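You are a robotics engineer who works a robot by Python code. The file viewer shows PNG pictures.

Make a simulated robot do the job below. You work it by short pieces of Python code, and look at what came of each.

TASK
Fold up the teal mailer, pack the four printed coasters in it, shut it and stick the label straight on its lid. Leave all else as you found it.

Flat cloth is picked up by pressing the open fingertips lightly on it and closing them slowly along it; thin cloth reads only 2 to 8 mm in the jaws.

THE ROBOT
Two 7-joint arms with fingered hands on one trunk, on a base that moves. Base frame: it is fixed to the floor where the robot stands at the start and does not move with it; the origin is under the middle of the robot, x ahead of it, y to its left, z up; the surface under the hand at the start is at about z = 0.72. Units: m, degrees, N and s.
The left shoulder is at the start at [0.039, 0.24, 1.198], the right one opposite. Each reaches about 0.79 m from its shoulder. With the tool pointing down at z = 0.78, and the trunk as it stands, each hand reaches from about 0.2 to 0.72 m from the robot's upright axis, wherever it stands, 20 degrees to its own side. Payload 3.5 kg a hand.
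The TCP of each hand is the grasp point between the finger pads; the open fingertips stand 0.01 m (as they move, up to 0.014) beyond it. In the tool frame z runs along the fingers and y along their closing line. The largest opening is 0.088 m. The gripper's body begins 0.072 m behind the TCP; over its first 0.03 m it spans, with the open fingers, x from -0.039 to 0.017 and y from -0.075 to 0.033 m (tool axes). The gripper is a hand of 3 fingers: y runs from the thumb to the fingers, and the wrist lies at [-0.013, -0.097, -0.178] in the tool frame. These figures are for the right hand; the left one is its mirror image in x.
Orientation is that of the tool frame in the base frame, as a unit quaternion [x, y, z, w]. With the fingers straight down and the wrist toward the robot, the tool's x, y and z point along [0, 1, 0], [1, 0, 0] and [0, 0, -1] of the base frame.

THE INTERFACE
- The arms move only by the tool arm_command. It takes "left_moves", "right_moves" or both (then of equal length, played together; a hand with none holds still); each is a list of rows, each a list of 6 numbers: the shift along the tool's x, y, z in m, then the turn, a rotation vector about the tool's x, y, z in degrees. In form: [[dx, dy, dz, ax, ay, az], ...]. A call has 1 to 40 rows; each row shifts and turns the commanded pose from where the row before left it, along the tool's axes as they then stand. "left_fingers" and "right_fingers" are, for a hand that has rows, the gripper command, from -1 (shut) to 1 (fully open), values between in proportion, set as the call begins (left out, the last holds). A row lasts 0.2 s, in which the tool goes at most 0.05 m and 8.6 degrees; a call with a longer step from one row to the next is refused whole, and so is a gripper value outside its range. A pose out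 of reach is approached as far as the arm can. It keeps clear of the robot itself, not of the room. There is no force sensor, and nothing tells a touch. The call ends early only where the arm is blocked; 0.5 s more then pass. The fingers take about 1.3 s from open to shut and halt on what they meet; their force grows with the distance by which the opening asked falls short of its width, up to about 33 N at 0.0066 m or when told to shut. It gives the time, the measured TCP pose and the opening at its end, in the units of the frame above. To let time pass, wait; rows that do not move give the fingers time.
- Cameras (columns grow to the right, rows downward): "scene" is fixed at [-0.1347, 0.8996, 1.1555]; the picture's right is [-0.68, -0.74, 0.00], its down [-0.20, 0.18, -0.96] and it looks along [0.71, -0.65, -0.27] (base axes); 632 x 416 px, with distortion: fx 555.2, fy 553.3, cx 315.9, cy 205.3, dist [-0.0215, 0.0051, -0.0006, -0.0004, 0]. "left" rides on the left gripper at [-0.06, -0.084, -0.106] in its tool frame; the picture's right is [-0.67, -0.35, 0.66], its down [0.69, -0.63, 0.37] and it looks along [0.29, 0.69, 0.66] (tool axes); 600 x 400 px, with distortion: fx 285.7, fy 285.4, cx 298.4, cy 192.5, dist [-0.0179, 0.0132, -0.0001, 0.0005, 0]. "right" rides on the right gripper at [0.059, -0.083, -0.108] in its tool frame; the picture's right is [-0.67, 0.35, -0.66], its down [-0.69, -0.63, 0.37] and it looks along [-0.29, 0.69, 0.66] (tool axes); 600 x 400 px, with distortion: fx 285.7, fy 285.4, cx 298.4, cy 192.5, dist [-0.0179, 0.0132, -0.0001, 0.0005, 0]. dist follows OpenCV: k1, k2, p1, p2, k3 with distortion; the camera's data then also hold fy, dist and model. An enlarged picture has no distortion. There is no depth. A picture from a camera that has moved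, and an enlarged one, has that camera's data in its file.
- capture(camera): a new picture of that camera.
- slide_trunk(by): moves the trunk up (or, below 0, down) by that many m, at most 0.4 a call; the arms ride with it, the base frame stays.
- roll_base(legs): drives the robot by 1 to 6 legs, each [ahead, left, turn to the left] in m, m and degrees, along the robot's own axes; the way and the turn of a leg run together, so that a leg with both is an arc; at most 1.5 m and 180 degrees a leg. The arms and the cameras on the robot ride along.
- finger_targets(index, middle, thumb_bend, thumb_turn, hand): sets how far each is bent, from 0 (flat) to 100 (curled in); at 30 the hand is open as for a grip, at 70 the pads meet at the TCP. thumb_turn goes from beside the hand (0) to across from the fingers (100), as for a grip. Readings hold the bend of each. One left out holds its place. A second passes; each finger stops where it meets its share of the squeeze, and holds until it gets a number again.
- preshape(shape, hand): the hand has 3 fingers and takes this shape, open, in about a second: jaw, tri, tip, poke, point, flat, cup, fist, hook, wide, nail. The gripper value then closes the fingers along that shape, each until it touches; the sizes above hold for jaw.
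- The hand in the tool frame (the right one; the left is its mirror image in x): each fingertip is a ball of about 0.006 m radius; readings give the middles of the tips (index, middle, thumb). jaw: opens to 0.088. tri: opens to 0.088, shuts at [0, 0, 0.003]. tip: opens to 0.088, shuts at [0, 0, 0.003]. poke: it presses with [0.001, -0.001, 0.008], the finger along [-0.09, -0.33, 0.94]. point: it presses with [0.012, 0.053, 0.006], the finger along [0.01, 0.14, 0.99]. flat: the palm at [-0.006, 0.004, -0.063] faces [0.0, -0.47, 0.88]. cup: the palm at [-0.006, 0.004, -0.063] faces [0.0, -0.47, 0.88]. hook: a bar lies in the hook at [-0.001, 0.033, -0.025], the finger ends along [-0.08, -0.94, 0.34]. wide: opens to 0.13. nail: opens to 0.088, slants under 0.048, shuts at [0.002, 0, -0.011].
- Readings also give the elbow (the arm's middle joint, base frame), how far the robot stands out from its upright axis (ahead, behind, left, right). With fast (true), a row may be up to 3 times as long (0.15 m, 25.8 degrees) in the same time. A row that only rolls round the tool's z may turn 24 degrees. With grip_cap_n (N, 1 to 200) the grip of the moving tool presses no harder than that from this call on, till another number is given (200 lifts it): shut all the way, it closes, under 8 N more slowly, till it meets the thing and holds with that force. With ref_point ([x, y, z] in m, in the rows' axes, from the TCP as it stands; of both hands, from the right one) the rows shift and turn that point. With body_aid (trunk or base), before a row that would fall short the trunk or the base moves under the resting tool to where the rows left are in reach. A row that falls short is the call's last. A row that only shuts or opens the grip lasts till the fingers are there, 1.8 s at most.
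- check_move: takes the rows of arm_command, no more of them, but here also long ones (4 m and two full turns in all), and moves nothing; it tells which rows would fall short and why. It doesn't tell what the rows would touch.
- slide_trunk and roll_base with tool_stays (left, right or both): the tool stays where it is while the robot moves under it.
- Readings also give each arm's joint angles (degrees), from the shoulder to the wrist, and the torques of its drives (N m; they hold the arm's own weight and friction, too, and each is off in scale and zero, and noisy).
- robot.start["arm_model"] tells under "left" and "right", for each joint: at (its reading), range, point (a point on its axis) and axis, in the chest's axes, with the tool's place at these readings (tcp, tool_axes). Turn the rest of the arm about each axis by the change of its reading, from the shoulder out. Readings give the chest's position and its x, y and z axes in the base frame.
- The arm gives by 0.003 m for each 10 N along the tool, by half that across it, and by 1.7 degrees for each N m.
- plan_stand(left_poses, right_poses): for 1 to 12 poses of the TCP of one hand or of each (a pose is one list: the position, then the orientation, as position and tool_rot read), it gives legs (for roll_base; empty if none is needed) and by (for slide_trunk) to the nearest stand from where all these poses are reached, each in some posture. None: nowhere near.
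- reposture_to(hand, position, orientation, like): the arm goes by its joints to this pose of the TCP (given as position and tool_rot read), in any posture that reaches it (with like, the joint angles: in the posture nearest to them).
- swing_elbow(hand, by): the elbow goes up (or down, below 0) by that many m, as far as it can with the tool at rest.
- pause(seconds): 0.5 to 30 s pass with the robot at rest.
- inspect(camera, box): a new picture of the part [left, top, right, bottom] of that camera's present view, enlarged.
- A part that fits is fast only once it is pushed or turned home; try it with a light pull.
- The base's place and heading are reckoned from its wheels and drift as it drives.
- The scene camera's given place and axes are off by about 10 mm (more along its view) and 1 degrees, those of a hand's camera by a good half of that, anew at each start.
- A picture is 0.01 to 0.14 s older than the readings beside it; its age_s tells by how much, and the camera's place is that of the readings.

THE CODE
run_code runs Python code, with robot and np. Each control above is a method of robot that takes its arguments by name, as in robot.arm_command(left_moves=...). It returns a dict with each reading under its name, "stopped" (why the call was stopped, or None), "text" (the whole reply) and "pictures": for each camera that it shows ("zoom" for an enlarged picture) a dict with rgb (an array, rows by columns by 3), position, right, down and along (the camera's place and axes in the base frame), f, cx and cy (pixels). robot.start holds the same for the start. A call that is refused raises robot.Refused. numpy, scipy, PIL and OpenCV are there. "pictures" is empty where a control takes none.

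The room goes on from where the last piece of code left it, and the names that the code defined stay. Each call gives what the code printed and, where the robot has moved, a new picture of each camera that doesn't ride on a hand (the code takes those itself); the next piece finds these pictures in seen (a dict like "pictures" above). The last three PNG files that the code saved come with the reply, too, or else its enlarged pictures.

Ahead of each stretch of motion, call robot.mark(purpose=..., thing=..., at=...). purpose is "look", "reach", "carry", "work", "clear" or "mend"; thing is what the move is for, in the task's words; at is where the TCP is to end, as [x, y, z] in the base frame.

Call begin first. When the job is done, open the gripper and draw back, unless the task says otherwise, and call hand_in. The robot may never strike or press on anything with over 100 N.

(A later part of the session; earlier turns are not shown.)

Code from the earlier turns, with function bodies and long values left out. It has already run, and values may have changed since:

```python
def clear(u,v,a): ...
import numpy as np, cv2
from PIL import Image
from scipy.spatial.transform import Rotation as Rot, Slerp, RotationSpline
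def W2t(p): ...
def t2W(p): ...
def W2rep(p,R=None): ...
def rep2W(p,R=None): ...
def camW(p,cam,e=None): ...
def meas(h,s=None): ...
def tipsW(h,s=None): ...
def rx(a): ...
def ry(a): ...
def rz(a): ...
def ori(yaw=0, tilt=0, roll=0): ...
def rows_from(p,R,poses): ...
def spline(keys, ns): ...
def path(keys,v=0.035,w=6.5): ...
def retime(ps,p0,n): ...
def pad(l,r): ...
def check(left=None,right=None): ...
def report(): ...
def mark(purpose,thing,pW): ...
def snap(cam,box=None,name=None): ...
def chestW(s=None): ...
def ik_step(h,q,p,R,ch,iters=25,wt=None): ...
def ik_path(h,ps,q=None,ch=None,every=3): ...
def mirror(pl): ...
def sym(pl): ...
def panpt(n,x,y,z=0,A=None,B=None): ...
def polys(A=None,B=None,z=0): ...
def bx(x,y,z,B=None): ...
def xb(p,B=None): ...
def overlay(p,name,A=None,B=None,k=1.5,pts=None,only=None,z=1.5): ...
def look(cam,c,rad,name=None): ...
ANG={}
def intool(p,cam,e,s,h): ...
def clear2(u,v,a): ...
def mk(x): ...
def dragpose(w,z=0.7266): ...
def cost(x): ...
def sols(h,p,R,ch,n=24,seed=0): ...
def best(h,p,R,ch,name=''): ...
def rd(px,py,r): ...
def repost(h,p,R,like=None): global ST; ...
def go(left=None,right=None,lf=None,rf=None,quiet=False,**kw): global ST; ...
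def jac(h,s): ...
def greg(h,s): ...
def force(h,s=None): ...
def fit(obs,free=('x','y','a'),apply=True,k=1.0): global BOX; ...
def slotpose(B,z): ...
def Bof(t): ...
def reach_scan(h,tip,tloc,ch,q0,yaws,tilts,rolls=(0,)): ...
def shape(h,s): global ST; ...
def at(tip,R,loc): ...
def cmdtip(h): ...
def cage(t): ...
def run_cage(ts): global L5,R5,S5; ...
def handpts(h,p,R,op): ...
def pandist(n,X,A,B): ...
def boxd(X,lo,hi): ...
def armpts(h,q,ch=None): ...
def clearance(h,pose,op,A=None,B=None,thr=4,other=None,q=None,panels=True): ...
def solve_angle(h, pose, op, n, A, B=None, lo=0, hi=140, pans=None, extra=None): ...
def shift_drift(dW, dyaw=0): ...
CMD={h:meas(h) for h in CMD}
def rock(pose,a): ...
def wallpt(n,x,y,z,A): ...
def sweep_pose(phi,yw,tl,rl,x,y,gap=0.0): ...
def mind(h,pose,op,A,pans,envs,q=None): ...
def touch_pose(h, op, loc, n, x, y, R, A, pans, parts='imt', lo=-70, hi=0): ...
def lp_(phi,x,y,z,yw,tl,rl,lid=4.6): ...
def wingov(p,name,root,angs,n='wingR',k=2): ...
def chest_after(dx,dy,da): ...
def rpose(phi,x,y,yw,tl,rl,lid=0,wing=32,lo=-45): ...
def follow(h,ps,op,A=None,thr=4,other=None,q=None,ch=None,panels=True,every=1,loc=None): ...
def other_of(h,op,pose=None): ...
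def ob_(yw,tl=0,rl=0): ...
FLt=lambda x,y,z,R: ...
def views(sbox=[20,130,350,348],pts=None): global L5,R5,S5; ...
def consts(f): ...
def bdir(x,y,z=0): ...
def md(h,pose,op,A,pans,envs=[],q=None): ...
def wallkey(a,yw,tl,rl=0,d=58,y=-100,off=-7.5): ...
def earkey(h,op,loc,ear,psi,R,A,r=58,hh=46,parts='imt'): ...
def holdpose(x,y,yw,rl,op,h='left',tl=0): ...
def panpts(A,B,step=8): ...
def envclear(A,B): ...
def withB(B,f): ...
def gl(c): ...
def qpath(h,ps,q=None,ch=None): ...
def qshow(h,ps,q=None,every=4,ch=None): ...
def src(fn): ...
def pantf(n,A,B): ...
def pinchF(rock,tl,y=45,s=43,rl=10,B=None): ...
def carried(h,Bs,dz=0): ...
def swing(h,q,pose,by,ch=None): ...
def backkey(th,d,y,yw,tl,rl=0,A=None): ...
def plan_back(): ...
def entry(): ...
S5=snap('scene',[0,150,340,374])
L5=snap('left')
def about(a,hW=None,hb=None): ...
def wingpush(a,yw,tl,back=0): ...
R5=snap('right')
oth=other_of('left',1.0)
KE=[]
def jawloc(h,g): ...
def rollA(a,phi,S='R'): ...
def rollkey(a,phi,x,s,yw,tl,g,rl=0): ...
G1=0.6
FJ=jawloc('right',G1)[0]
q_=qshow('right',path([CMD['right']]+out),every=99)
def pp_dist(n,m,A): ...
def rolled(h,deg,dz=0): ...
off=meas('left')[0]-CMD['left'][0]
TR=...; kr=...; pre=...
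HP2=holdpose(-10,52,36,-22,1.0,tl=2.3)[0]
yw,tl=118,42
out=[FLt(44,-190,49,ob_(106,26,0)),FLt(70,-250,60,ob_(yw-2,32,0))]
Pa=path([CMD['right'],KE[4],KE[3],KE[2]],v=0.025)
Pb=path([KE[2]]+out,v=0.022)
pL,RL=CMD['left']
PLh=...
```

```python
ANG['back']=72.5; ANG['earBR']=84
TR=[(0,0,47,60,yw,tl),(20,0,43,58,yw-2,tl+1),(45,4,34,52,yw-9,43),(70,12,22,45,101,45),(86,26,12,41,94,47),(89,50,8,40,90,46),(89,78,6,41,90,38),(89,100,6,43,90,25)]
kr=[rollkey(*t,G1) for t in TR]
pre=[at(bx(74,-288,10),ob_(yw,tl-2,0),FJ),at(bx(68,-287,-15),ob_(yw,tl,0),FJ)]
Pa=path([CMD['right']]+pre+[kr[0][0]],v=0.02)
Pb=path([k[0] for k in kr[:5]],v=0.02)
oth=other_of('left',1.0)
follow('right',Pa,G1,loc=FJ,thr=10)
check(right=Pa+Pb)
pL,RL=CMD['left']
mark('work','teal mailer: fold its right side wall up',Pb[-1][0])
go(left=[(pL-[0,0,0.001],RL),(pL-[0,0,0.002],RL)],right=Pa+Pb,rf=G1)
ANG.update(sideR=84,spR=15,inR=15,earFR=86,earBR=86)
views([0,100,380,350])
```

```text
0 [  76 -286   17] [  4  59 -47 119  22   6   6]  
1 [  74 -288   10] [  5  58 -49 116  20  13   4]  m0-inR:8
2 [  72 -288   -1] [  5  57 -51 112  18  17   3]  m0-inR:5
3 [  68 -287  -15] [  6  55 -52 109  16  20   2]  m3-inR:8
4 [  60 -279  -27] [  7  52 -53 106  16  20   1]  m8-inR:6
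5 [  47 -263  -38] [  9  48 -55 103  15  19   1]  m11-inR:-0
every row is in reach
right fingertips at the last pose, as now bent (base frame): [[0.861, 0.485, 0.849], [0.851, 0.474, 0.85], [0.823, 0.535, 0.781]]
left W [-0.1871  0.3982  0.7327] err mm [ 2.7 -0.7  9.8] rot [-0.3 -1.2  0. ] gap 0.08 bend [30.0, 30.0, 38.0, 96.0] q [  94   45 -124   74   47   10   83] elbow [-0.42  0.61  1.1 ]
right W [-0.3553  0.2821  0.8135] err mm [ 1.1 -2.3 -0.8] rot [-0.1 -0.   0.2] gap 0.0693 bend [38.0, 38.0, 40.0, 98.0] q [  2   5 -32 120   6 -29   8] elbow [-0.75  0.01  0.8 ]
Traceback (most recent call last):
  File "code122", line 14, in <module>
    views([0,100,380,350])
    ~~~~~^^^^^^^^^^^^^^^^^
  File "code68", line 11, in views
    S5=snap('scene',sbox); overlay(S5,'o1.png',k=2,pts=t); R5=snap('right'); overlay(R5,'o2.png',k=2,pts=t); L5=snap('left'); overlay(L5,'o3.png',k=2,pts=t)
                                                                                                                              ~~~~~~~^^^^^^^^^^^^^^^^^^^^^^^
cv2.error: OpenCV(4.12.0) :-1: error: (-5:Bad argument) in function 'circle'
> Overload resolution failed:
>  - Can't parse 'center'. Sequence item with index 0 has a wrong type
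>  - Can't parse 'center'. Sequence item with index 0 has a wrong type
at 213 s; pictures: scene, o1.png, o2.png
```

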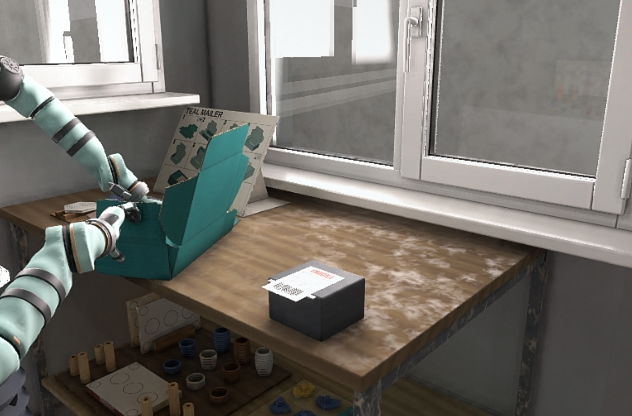

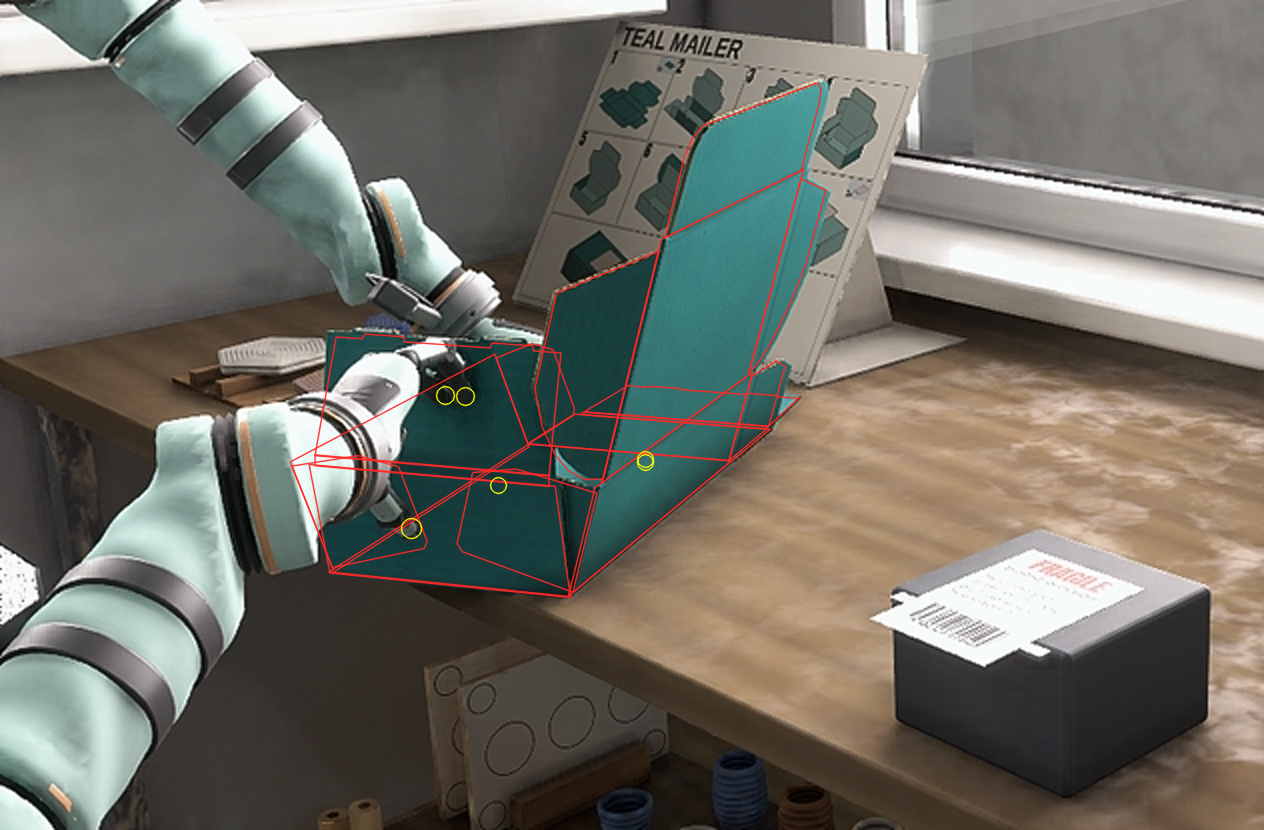

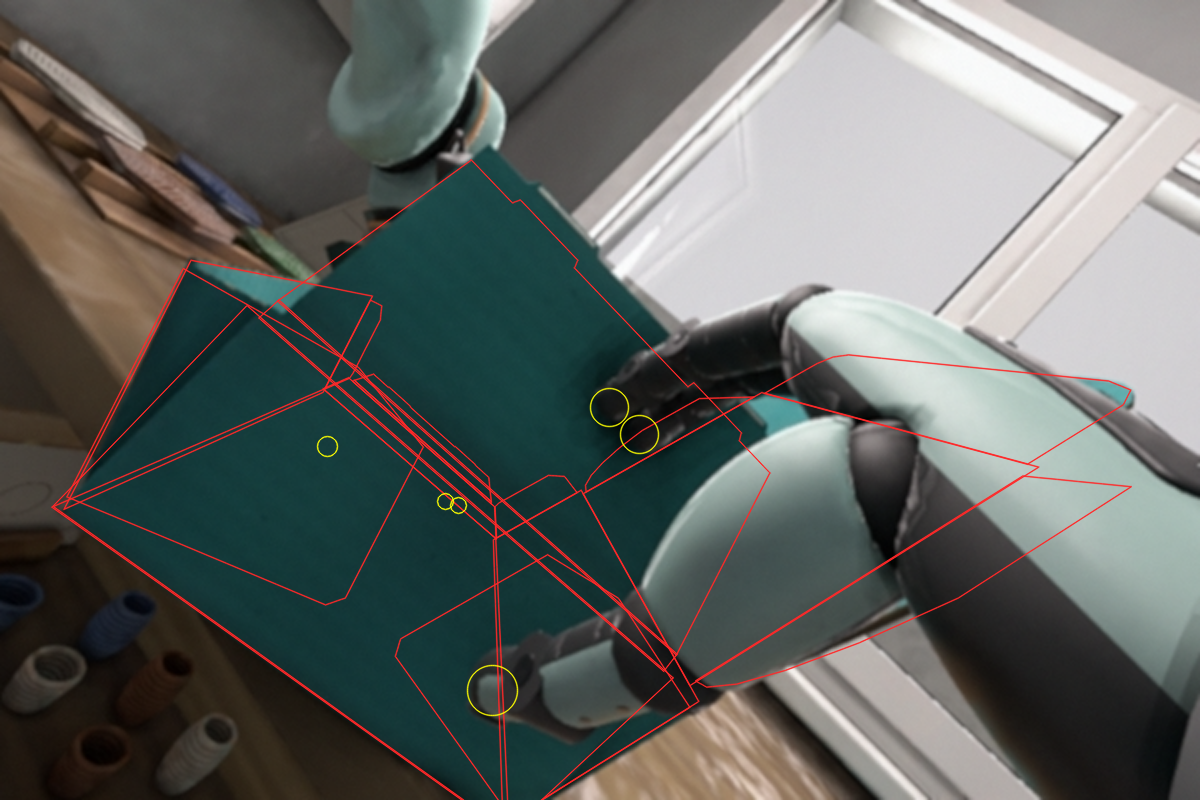

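```python
def views(sbox=[0,100,380,350],cams='srl',k=2):
    global S5,R5,L5
    t=np.r_[tipsW('left'),tipsW('right')]
    def front(p): return np.array([x for x in t if np.dot(x-p['position'],p['along'])>0.5*np.linalg.norm(x-p['position'])]).reshape(-1,3)
    if 's' in cams: S5=snap('scene',sbox); overlay(S5,'o1.png',k=k,pts=front(S5))
    if 'r' in cams: R5=snap('right'); overlay(R5,'o2.png',k=k,pts=front(R5))
    if 'l' in cams: L5=snap('left'); overlay(L5,'o3.png',k=k,pts=front(L5))
P=path([CMD['right'],kr[5][0],kr[6][0]],v=0.012)
mark('work','teal mailer: roll its right inner wall in',P[-1][0])
go(right=P)
ANG.update(sideR=92,spR=35,inR=35,earFR=90,earBR=90)
print(force('right'),[np.round(xb(t)) for t in tipsW('right')])
views([50,160,250,292],'sr')
```

```text
left W [-0.1869  0.398   0.733 ] err mm [ 2.9 -0.9 10.1] rot [-0.3 -1.1  0.1] gap 0.0789 bend [30.0, 30.0, 38.0, 97.0] q [  94   45 -125   74   47   10   83] elbow [-0.42  0.61  1.1 ]
right W [-0.3302  0.3059  0.7942] err mm [ 0.8 -1.4  1. ] rot [-0.1 -0.1 -0.2] gap 0.0703 bend [38.0, 36.0, 40.0, 98.0] q [  7  -3 -32 113  -1 -42  16] elbow [-0.72  0.06  0.8 ]
(array([-1.8, -4.4,  5.6]), array([-1.24,  0.17,  0.28, -0.14, -0.01,  0.31,  0.05])) [array([  1., -82.,  96.]), array([ 16., -80.,  98.]), array([   5., -148.,   46.])]
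at 216 s; pictures: scene, o1.png, o2.png
```

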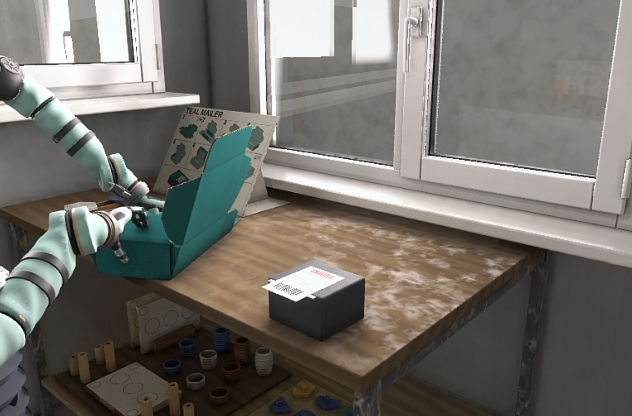

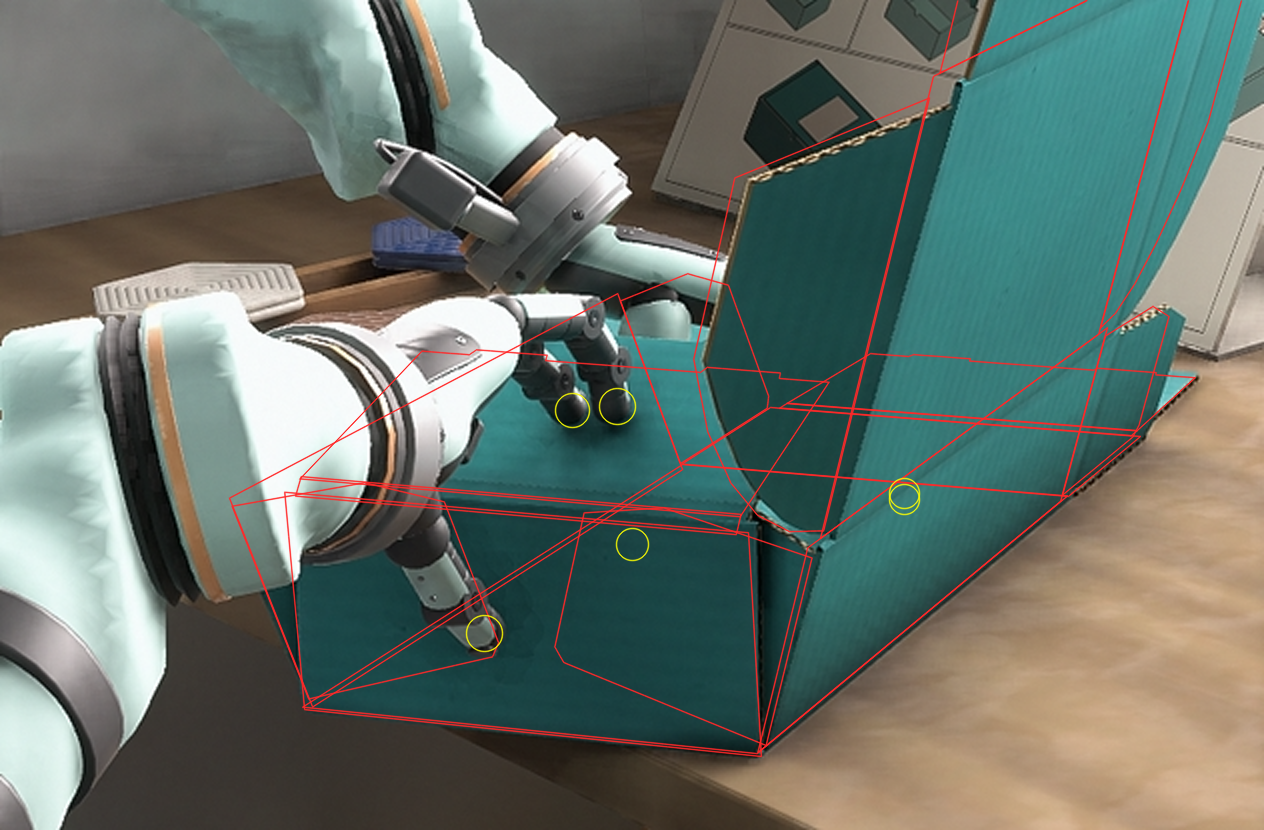

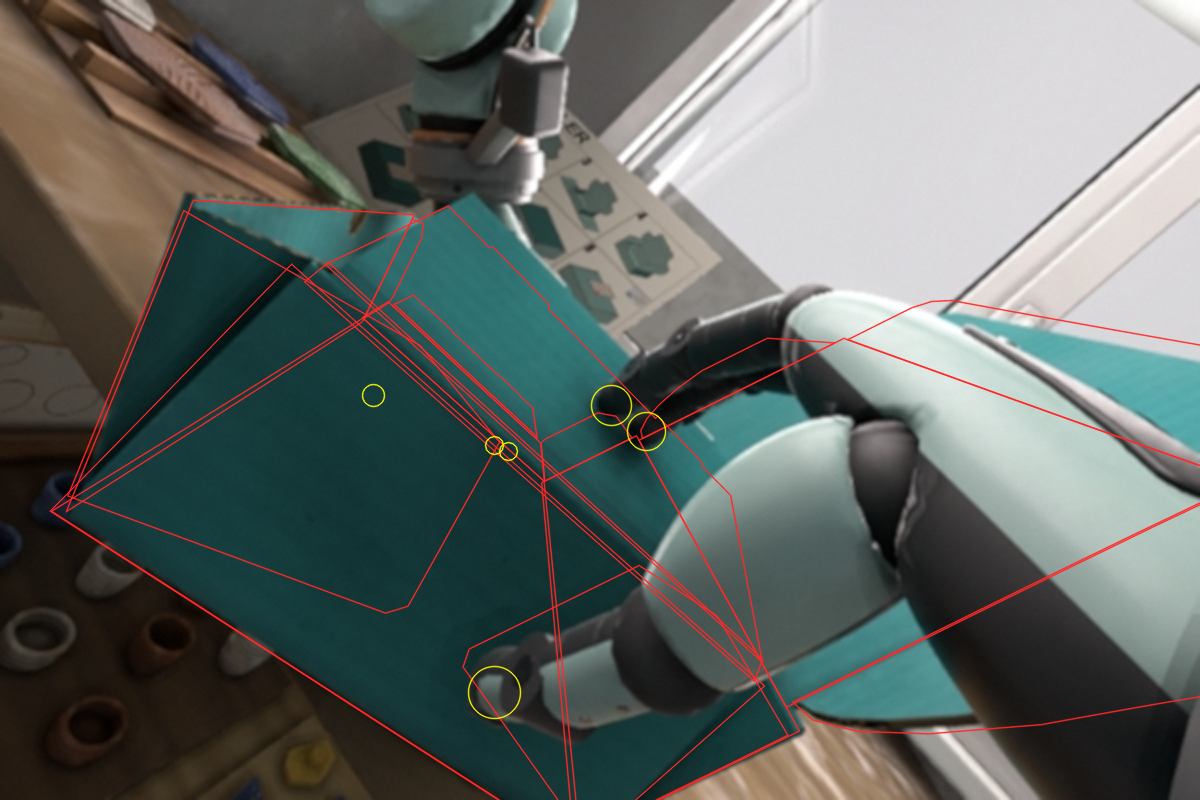

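```python
def pinchpose(h,F,T,x=6,S='R',yw=None):
    # F,T: (inward distance from the side crease, height) of the finger and thumb tip centres, mm
    sg=-1 if S=='R' else 1
    sep=np.hypot(F[0]-T[0],F[1]-T[1]); g=(sep-13)/86.5*2-1
    tl=np.degrees(np.arctan2(F[1]-T[1],F[0]-T[0]))
    R=ob_((90 if S=='R' else -90) if yw is None else yw,tl,0)
    f,t=jawloc(h,max(g,-1))
    return at(bx(x,sg*(123-(F[0]+T[0])/2),(F[1]+T[1])/2),R,(f+t)/2),g
STEPS=[((41,80),(-10,46),100),((39,59),(-9,44),130),((30.5,42),(-8.5,38),155),((14,30),(-7.5,30),180)]
for F,T,phi in STEPS:
    p,g=pinchpose('right',F,T)
    print(phi,round(g,2),clearance('right',p,g,A=dict(rollA(90,phi),back=80,front=80),thr=8,other=oth))
p1,g1=pinchpose('right',*STEPS[0][:2])
f1=jawloc('right',g1)[0]
pm1=at(bx(7,-82,90),ob_(90,36,0),f1)
print(np.round(xb(pm1[0])),np.round(xb(CMD['right'][0])),np.round(xb(p1[0])))
P=retime([pm1],CMD['right'],2)+retime([p1],pm1,2)
check(right=P+[pinchpose('right',*s[:2])[0] for s in STEPS[1:2]][:0])
mark('work','teal mailer: roll its right inner wall in',P[-1][0])
go(right=P,rf=g1)
ANG.update(sideR=92,spR=49,inR=49,back=72)
print(force('right'),[np.round(xb(t)) for t in tipsW('right')])
views([50,160,250,292],'sr')
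```

```text
100 0.12 t0-earBR:7 t0-sideR:3 i0-inR:-0 m0-inR:-0
130 -0.14 t0-earBR:6 t0-sideR:2 i0-inR:-0 m0-inR:-0
155 -0.39 t0-earBR:5 t0-sideR:1 i0-inR:-0 m0-inR:0
180 -0.8 t0-earBR:4 t0-sideR:-0 t0-inR:6 i0-earFR:7 i0-earBR:7 i0-sideR:6 i0-inR:-0 m0-earBR:4 m0-sideR:7 m0-inR:0
[   5. -108.   74.] [   4. -116.   73.] [   5. -108.   65.]
every row is in reach
right fingertips at the last pose, as now bent (base frame): [[0.888, 0.453, 0.805], [0.876, 0.446, 0.806], [0.843, 0.508, 0.761]]
left W [-0.1871  0.3979  0.7336] err mm [ 2.7 -1.  10.7] rot [-0.5 -1.3  0.3] gap 0.0779 bend [30.0, 30.0, 38.0, 97.0] q [  94   45 -124   74   47   10   83] elbow [-0.42  0.61  1.1 ]
right W [-0.3246  0.3091  0.7943] err mm [-0.5 -0.7  8.6] rot [ 0.5 -1.2 -0.1] gap 0.0391 bend [48.0, 46.0, 60.0, 100.0] q [ 12   0 -34 113  -1 -50  26] elbow [-0.69  0.04  0.8 ]
(array([-2.7, -1.3, 23. ]), array([-0.45,  0.53, -0.02, -0.05, -0.05,  0.16,  0.03])) [array([  2., -83.,  89.]), array([ 14., -81.,  90.]), array([   4., -118.,   69.])]
at 221 s; pictures: scene, o1.png, o2.png
```

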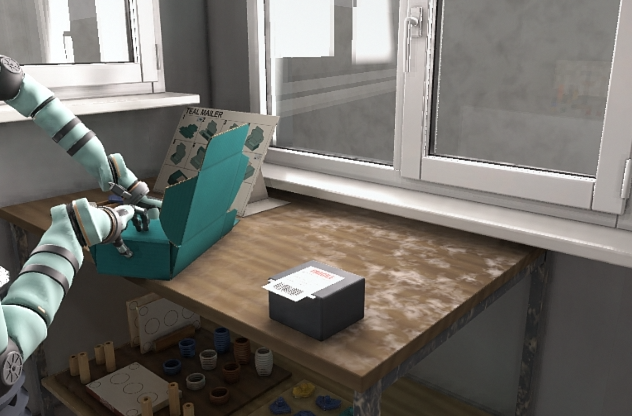

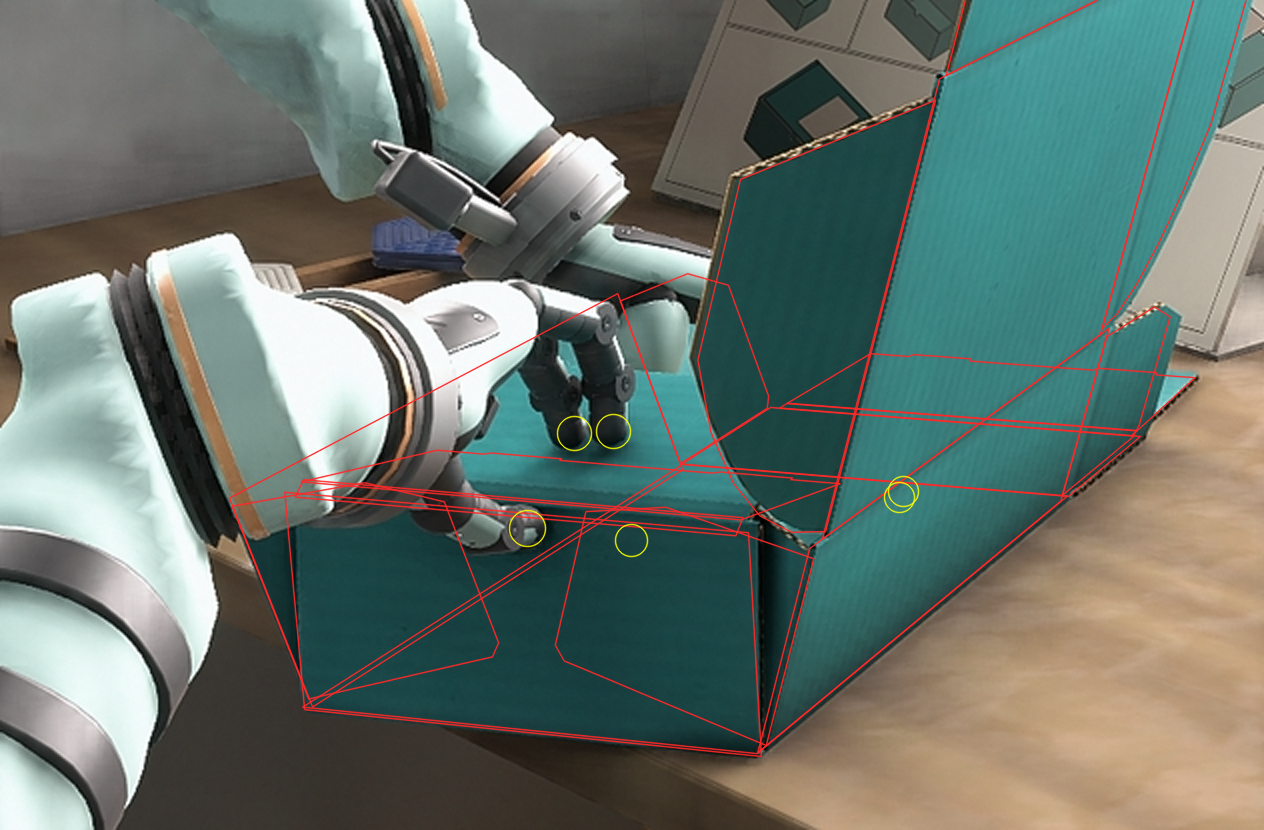

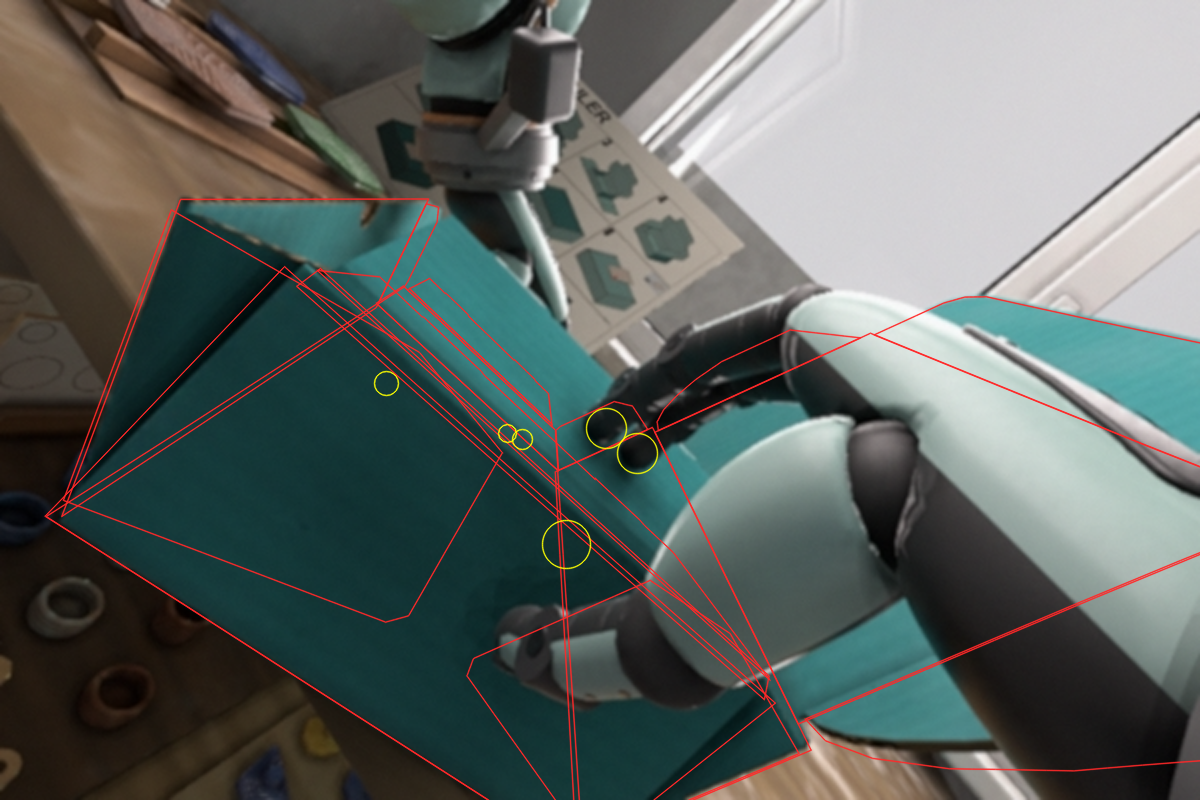

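```python
ANG.update(sideR=99,spR=20,inR=45,earFR=102,earBR=102,back=72,front=73)
Z1=snap('right',[70,80,220,180]); overlay(Z1,'o2.png',k=2)
Z2=snap('scene',[150,215,205,251]); overlay(Z2,'o1.png',k=2)
Z3=snap('left'); Image.fromarray(Z3['rgb']).save('o3.png')
r_=robot.check_move(right_moves=[[0,0,0,0,0,0]]); print(r_['text'][:300])
```

```text
every row is in reach
right fingertips at the last pose, as now bent (base frame): [[0.883, 0.461, 0.8], [0.872, 0.453, 0.8], [0.849, 0.5, 0.767]]
at 225 s; pictures: scene, o2.png, o1.png, o3.png
```

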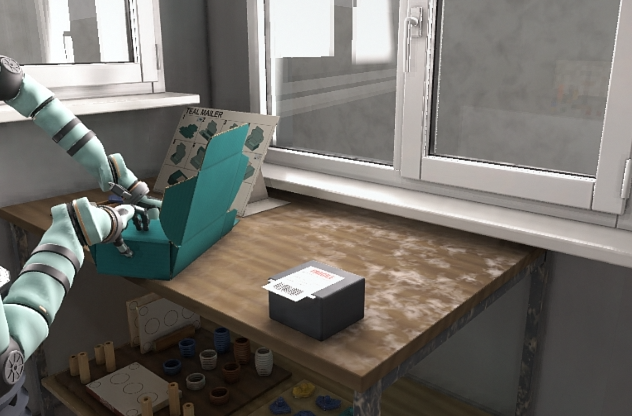

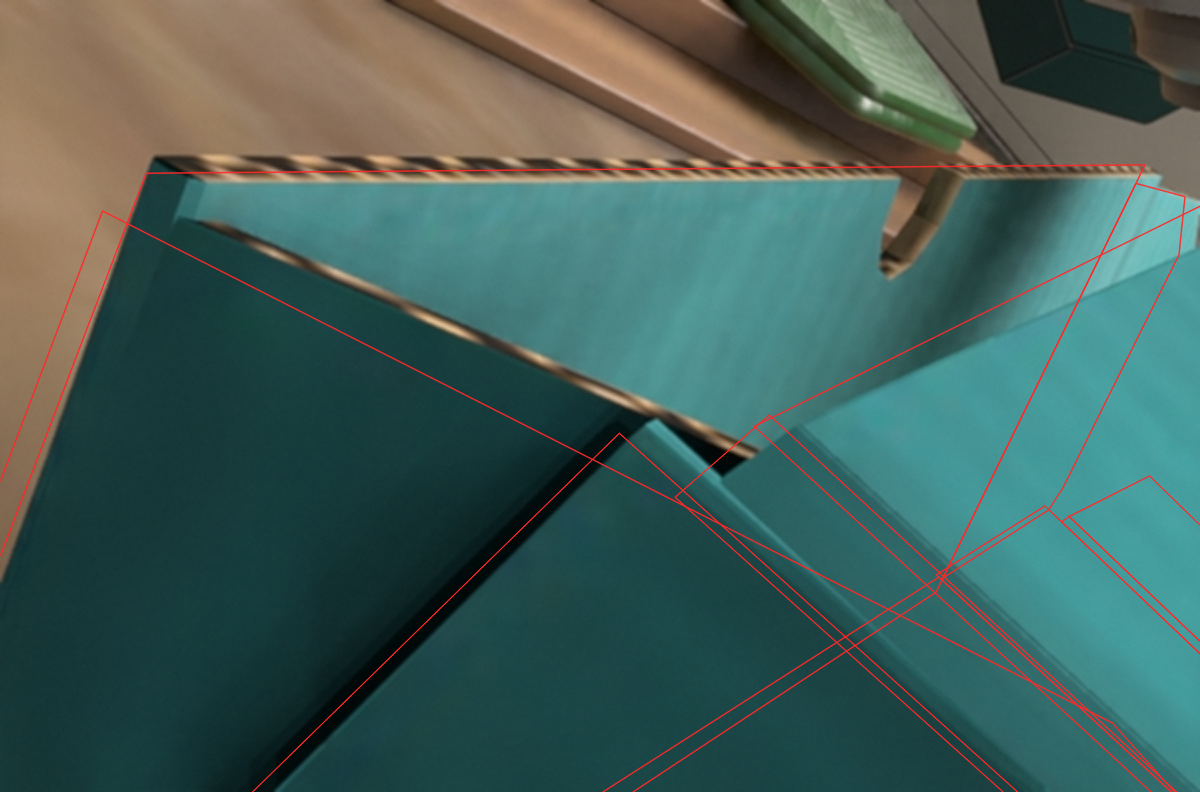

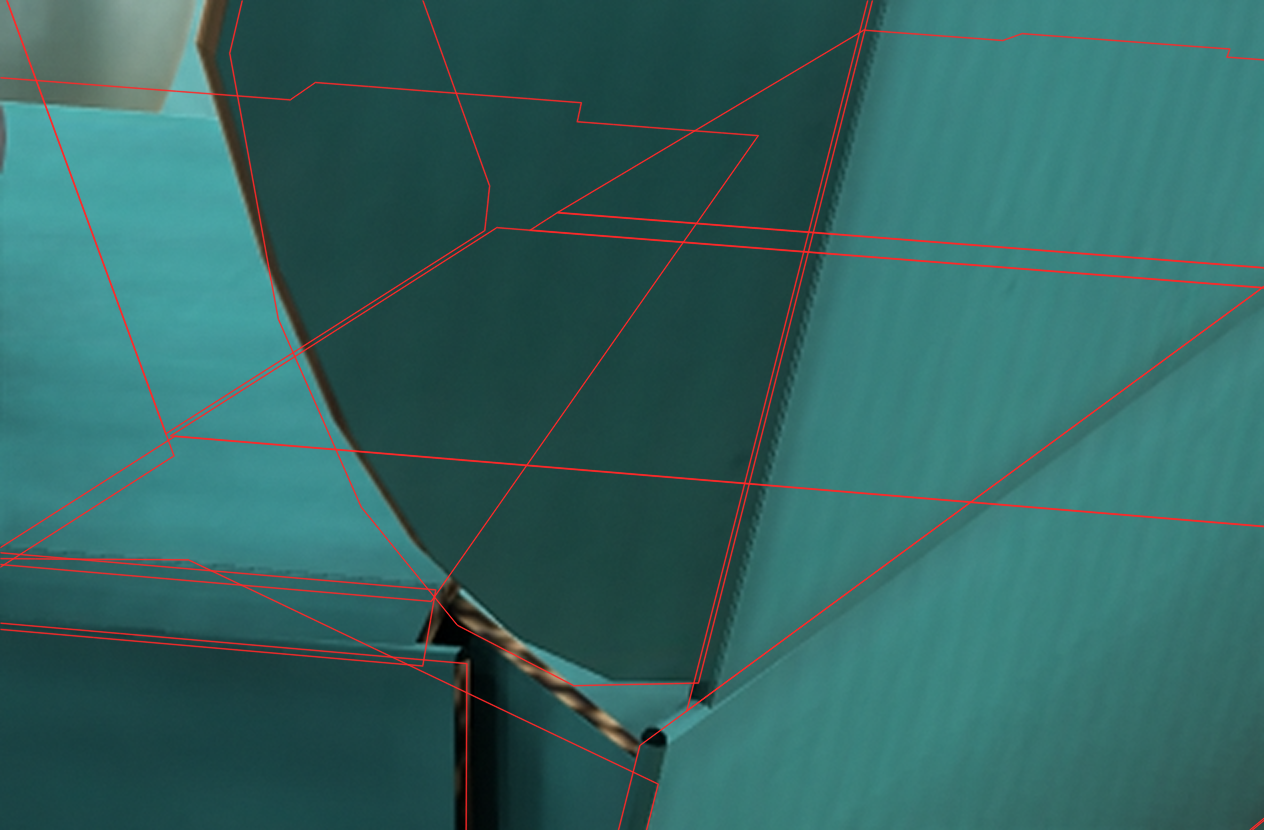

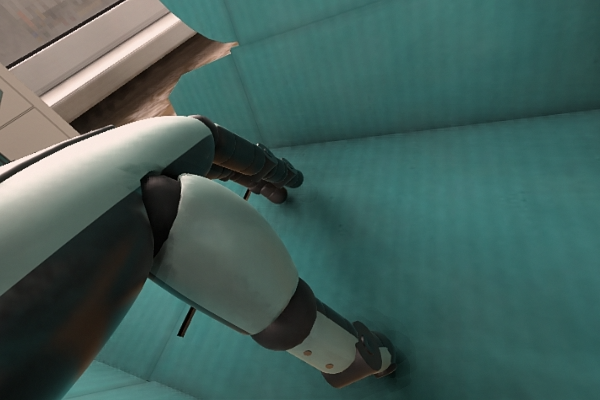

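```python
def ftpose(F,Ty,g,x=6):
    f,t=jawloc('right',g); sep=(f[1]-t[1])*1000
    tl=np.degrees(np.arccos(np.clip((F[0]-Ty)/sep,-1,1)))
    return at(bx(x,F[0],F[1]),ob_(90,tl,0),f)
K=[CMD['right'],ftpose((-86,96),-135,g1),ftpose((-95,101),-137,g1),ftpose((-96,97),-137,g1),ftpose((-92.5,90),-136,g1),ftpose((-89.5,80),-136,g1)]
Pa=path(K[:3],v=0.008); Pb=path(K[2:],v=0.008)
check(right=Pa+Pb)
mark('mend','teal mailer: let the right ears back against the outer wall',Pa[-1][0])
go(right=Pa)
print(force('right'),[np.round(xb(t)) for t in tipsW('right')])
ANG.update(sideR=91,spR=25,inR=28,earFR=92,earBR=92)
S5=snap('scene',[70,185,210,277]); overlay(S5,'o1.png',k=2,pts=tipsW('right'))
R5=snap('right'); overlay(R5,'o2.png',k=2,pts=tipsW('right'))
```

```text
every row is in reach
right fingertips at the last pose, as now bent (base frame): [[0.879, 0.468, 0.801], [0.868, 0.459, 0.801], [0.848, 0.504, 0.761]]
left W [-0.1854  0.3964  0.734 ] err mm [ 4.4 -2.5 11.1] rot [-0.3 -1.2  0. ] gap 0.0779 bend [30.0, 31.0, 38.0, 97.0] q [  94   45 -124   74   47   10   83] elbow [-0.42  0.61  1.1 ]
right W [-0.3297  0.3037  0.8032] err mm [ 3.  -2.6  1.8] rot [-0.4 -0.1 -0.3] gap 0.0459 bend [48.0, 53.0, 49.0, 100.0] q [  9   5 -38 112 -19 -32  36] elbow [-0.71  0.02  0.8 ]
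(array([-1.1, -2. ,  2.5]), array([-1.33,  0.15,  0.4 , -0.33, -0.2 ,  0.46,  0.  ])) [array([  3., -93., 103.]), array([ 17., -97.,  99.]), array([   7., -136.,   59.])]
at 229 s; pictures: scene, o1.png, o2.png
```

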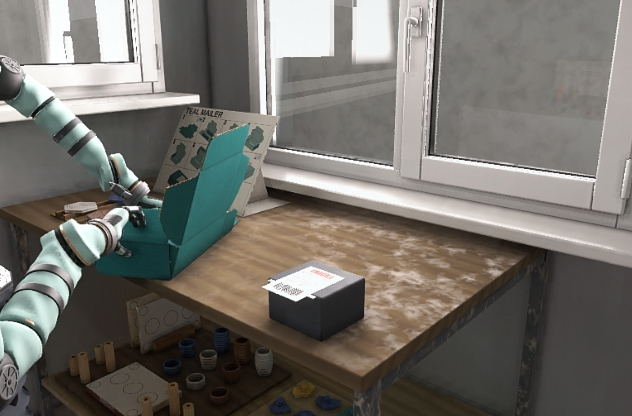

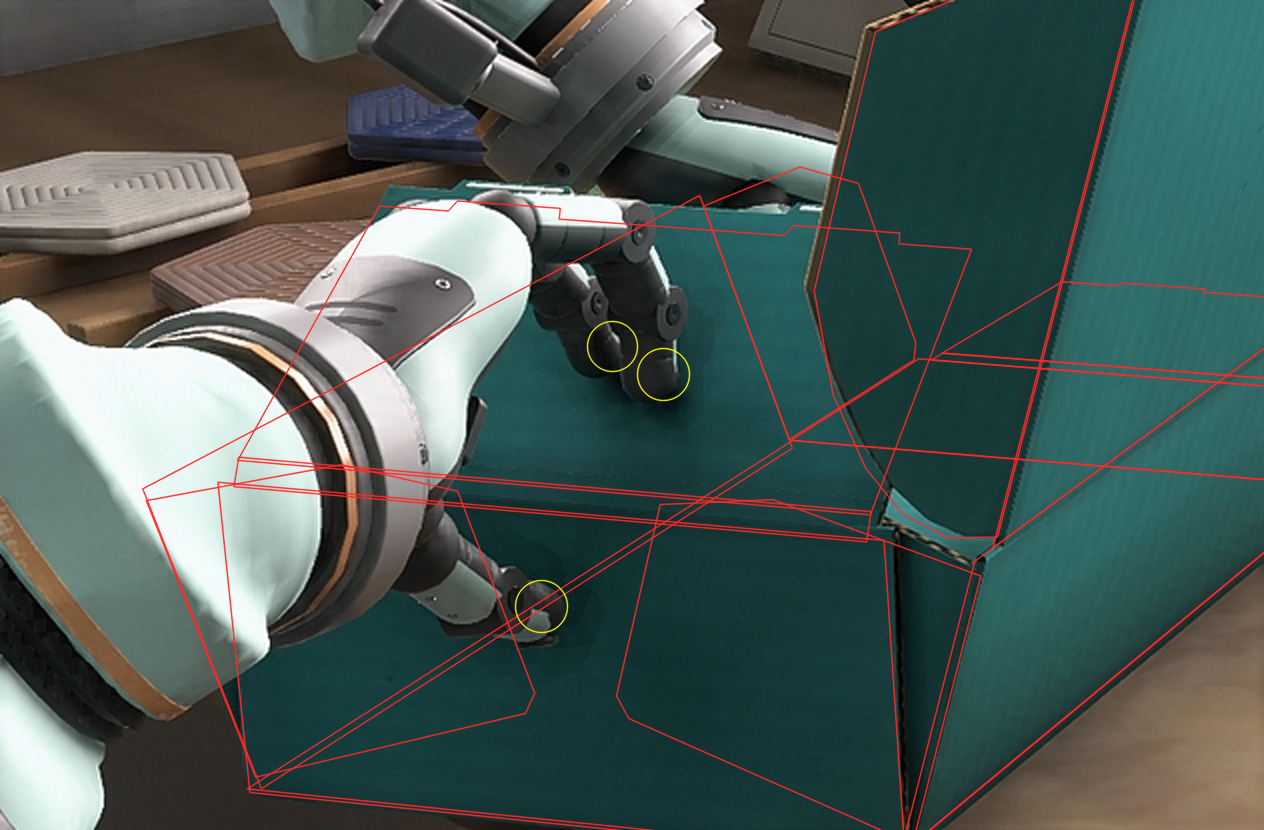

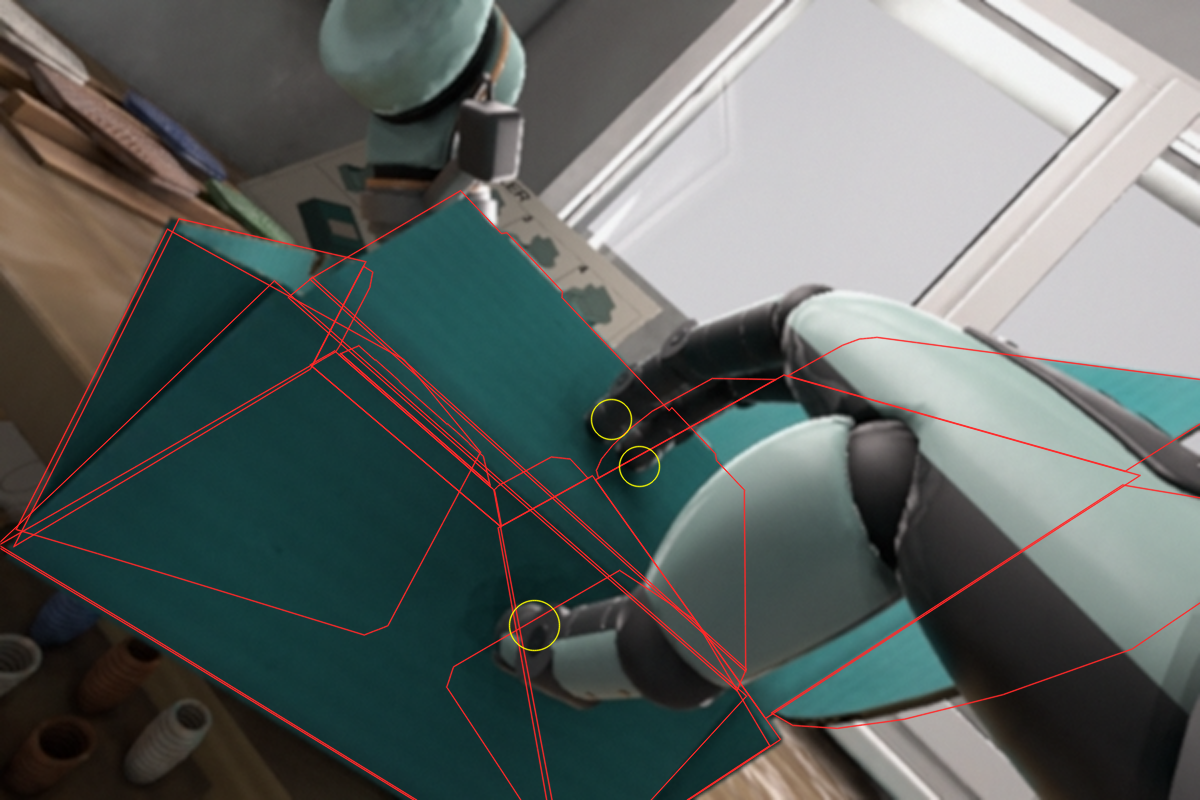

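```python
K=[CMD['right'],ftpose((-101,98),-137,g1),ftpose((-102,92),-137,g1),ftpose((-100,84),-136,g1),ftpose((-98.5,76),-135,g1)]
P=path(K,v=0.006)
print(clearance('right',K[-1],g1,A=rollA(88,115),thr=6))
check(right=P)
mark('work','teal mailer: roll its right inner wall in',P[-1][0])
go(right=P)
print(force('right'),[np.round(xb(t)) for t in tipsW('right')])
ANG.update(sideR=90,spR=35,inR=65,earFR=92,earBR=92)
S5=snap('scene',[70,185,210,277]); overlay(S5,'o1.png',k=2,pts=tipsW('right'))
R5=snap('right'); overlay(R5,'o2.png',k=2,pts=tipsW('right'))
```

```text
t0-sideR:4 i8-spR:5 i0-inR:-1 m0-inR:-1
every row is in reach
right fingertips at the last pose, as now bent (base frame): [[0.874, 0.475, 0.797], [0.862, 0.467, 0.796], [0.848, 0.503, 0.748]]
left W [-0.188   0.3973  0.7337] err mm [ 1.8 -1.6 10.8] rot [-0.  -1.1  0. ] gap 0.078 bend [30.0, 30.0, 38.0, 97.0] q [  94   44 -125   74   47   11   84] elbow [-0.42  0.61  1.1 ]
right W [-0.3336  0.3035  0.7824] err mm [ 0.  -2.4  8.5] rot [ 0.2 -1.1 -0.1] gap 0.0544 bend [44.0, 42.0, 47.0, 100.0] q [  2   0 -32 105 -36  -8  34] elbow [-0.75  0.05  0.8 ]
(array([ 0. , -2.2, 19.2]), array([-0.75, -0.75,  0.78, -0.33,  0.05,  0.33,  0.1 ])) [array([  1., -97.,  87.]), array([ 16., -95.,  91.]), array([   6., -136.,   36.])]
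at 234 s; pictures: scene, o1.png, o2.png
```

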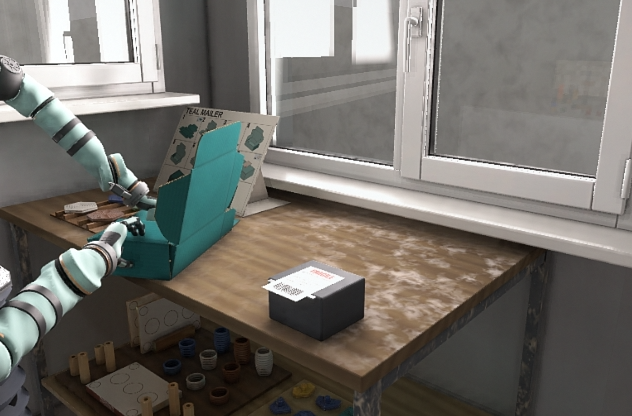

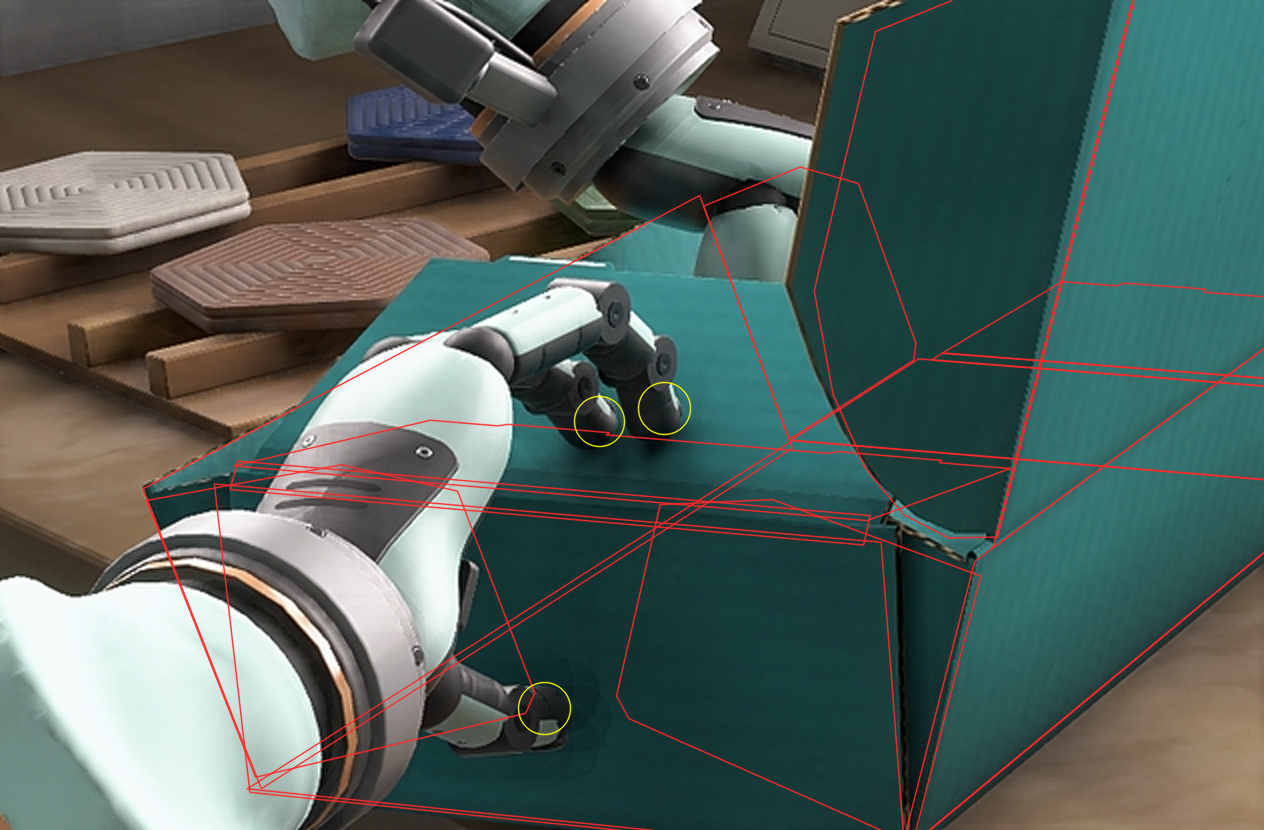

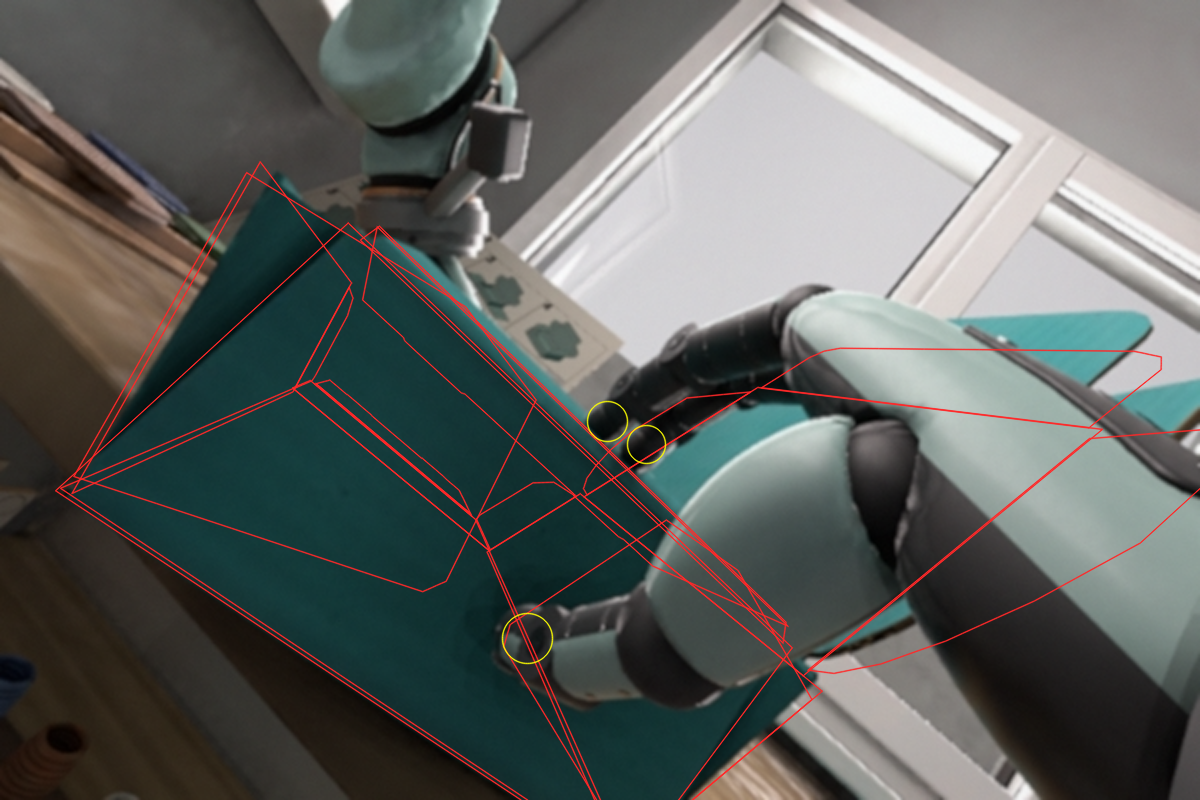

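```python
ANG.update(sideR=96,spR=20,inR=50,earFR=105,earBR=105,back=74.5,front=76)
oth=other_of('right',g1)
pL,RL=CMD['left']; FS=jawloc('left',-1)[0]
def fpush(x,z,y=-62,yw=22,tl=28): return at(bx(x,y,z),ob_(yw,tl,0),FS)
KL=[(pL,RL),(pL+[0,0,0.04],RL),(bx(-35,35,98),ob_(30,8,-14)),(bx(-100,-20,100),ob_(24,22,-4)),fpush(-122,70),fpush(-112,54),fpush(-96,53),fpush(-82,52)]
PL=path(KL,v=0.03)
ql=follow('left',PL,-0.6,thr=12,other=oth,every=2)
print(clearance('left',KL[-1],-1,A=dict(ANG,front=91),thr=12,other=oth))
FH=jawloc('left',0.0)[0]
def hook(x,z,y=-45,yw=15,tl=22): return at(bx(x,y,z),ob_(yw,tl,0),FH)
print(xb(panpt('tuck',371,0,0)),xb(panpt('tuck',371,0,0,dict(ANG,back=88,lid=8,tuck=2))))
KH=[KL[-1],fpush(-112,56),fpush(-120,110,y=-45),hook(-20,250,y=-35,tl=28),hook(110,315),hook(172,305),hook(178,264)]
PH=path(KH,v=0.045)
ql2=follow('left',PH,0.0,thr=15,other=oth,q=ql,every=2,loc=FH)
qshow('left',PH,ql)
check(left=PL+PH[:40-len(PL)])
```

```text
0 [-10  52  23] [  97   44 -129   74   46   13   86]  t0-base:11 m0-base:8 m-table:11
2 [-14  50  65] [ 103   48 -130   82   46   10   87]  
4 [-35  35  98] [ 101   60 -119   96   45   -4   79]  
6 [-81   0 100] [ 72  75 -87 113  24 -18  79]  
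8 [-112  -40   95] [ 48  79 -67 124   2 -22  86]  
10 [-127  -66   70] [ 32  76 -58 125 -13 -22  89]  i0-front:8 fore-sill2:15 upper-sill2:10
12 [-101  -66   53] [ 36  70 -62 121 -11 -25  87]  i0-front:-1 i10-inR:8 m0-front:-6 m11-inR:7
13 [-87 -66  52] [ 38  68 -63 120  -9 -26  86]  t0-front:2 i11-inR:-6 m0-front:8 m11-inR:-7
t0-front:6 i7-front:-7 i11-inR:-4 m7-front:-7 m11-inR:-3
[157.39998663   0.         282.39827711] [ 56.99093722   0.         291.48631961]
0 [-94 -55  66] [ 33  73 -59 123 -14 -23  88]  i2-front:-5 m1-front:-6 upper-sill2:17
2 [-102  -38  120] [ 40  82 -60 127  -6 -21  89]  
4 [-72 -33 189] [ 62  86 -71 130  12 -20  82]  
6 [-20 -35 250] [ 86  83 -84 128  33 -21  73]  
8 [ 42 -39 294] [105  73 -93 121  52 -26  70]  
10 [110 -45 315] [115  59 -96 110  64 -29  67]  
12 [172 -45 305] [115  48 -96  98  65 -29  67]  
13 [178 -45 264] [108  45 -94  97  56 -30  72]  t0-tuck:11 i8-tuck:9 m7-tuck:12
0 [ 33  73 -59 123 -14 -23  88] e0.000 elb [-0.62  0.77  1.01] wr [-0.47  0.56  0.89]
4 [ 62  86 -71 130  12 -20  82] e0.000 elb [-0.58  0.77  1.11] wr [-0.43  0.55  1.01]
8 [105  73 -93 121  52 -26  70] e0.000 elb [-0.5  0.7  1.2] wr [-0.37  0.46  1.13]
12 [115  48 -96  98  65 -29  67] e0.000 elb [-0.43  0.58  1.22] wr [-0.31  0.33  1.15]
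13 [108  45 -94  97  56 -30  72] e0.000 elb [-0.42  0.58  1.19] wr [-0.3   0.33  1.11]
every row is in reach
left fingertips at the last pose, as now bent (base frame): [[0.742, 0.318, 0.992], [0.752, 0.308, 0.992], [0.802, 0.384, 0.958]]
at 236 s; pictures: scene
```

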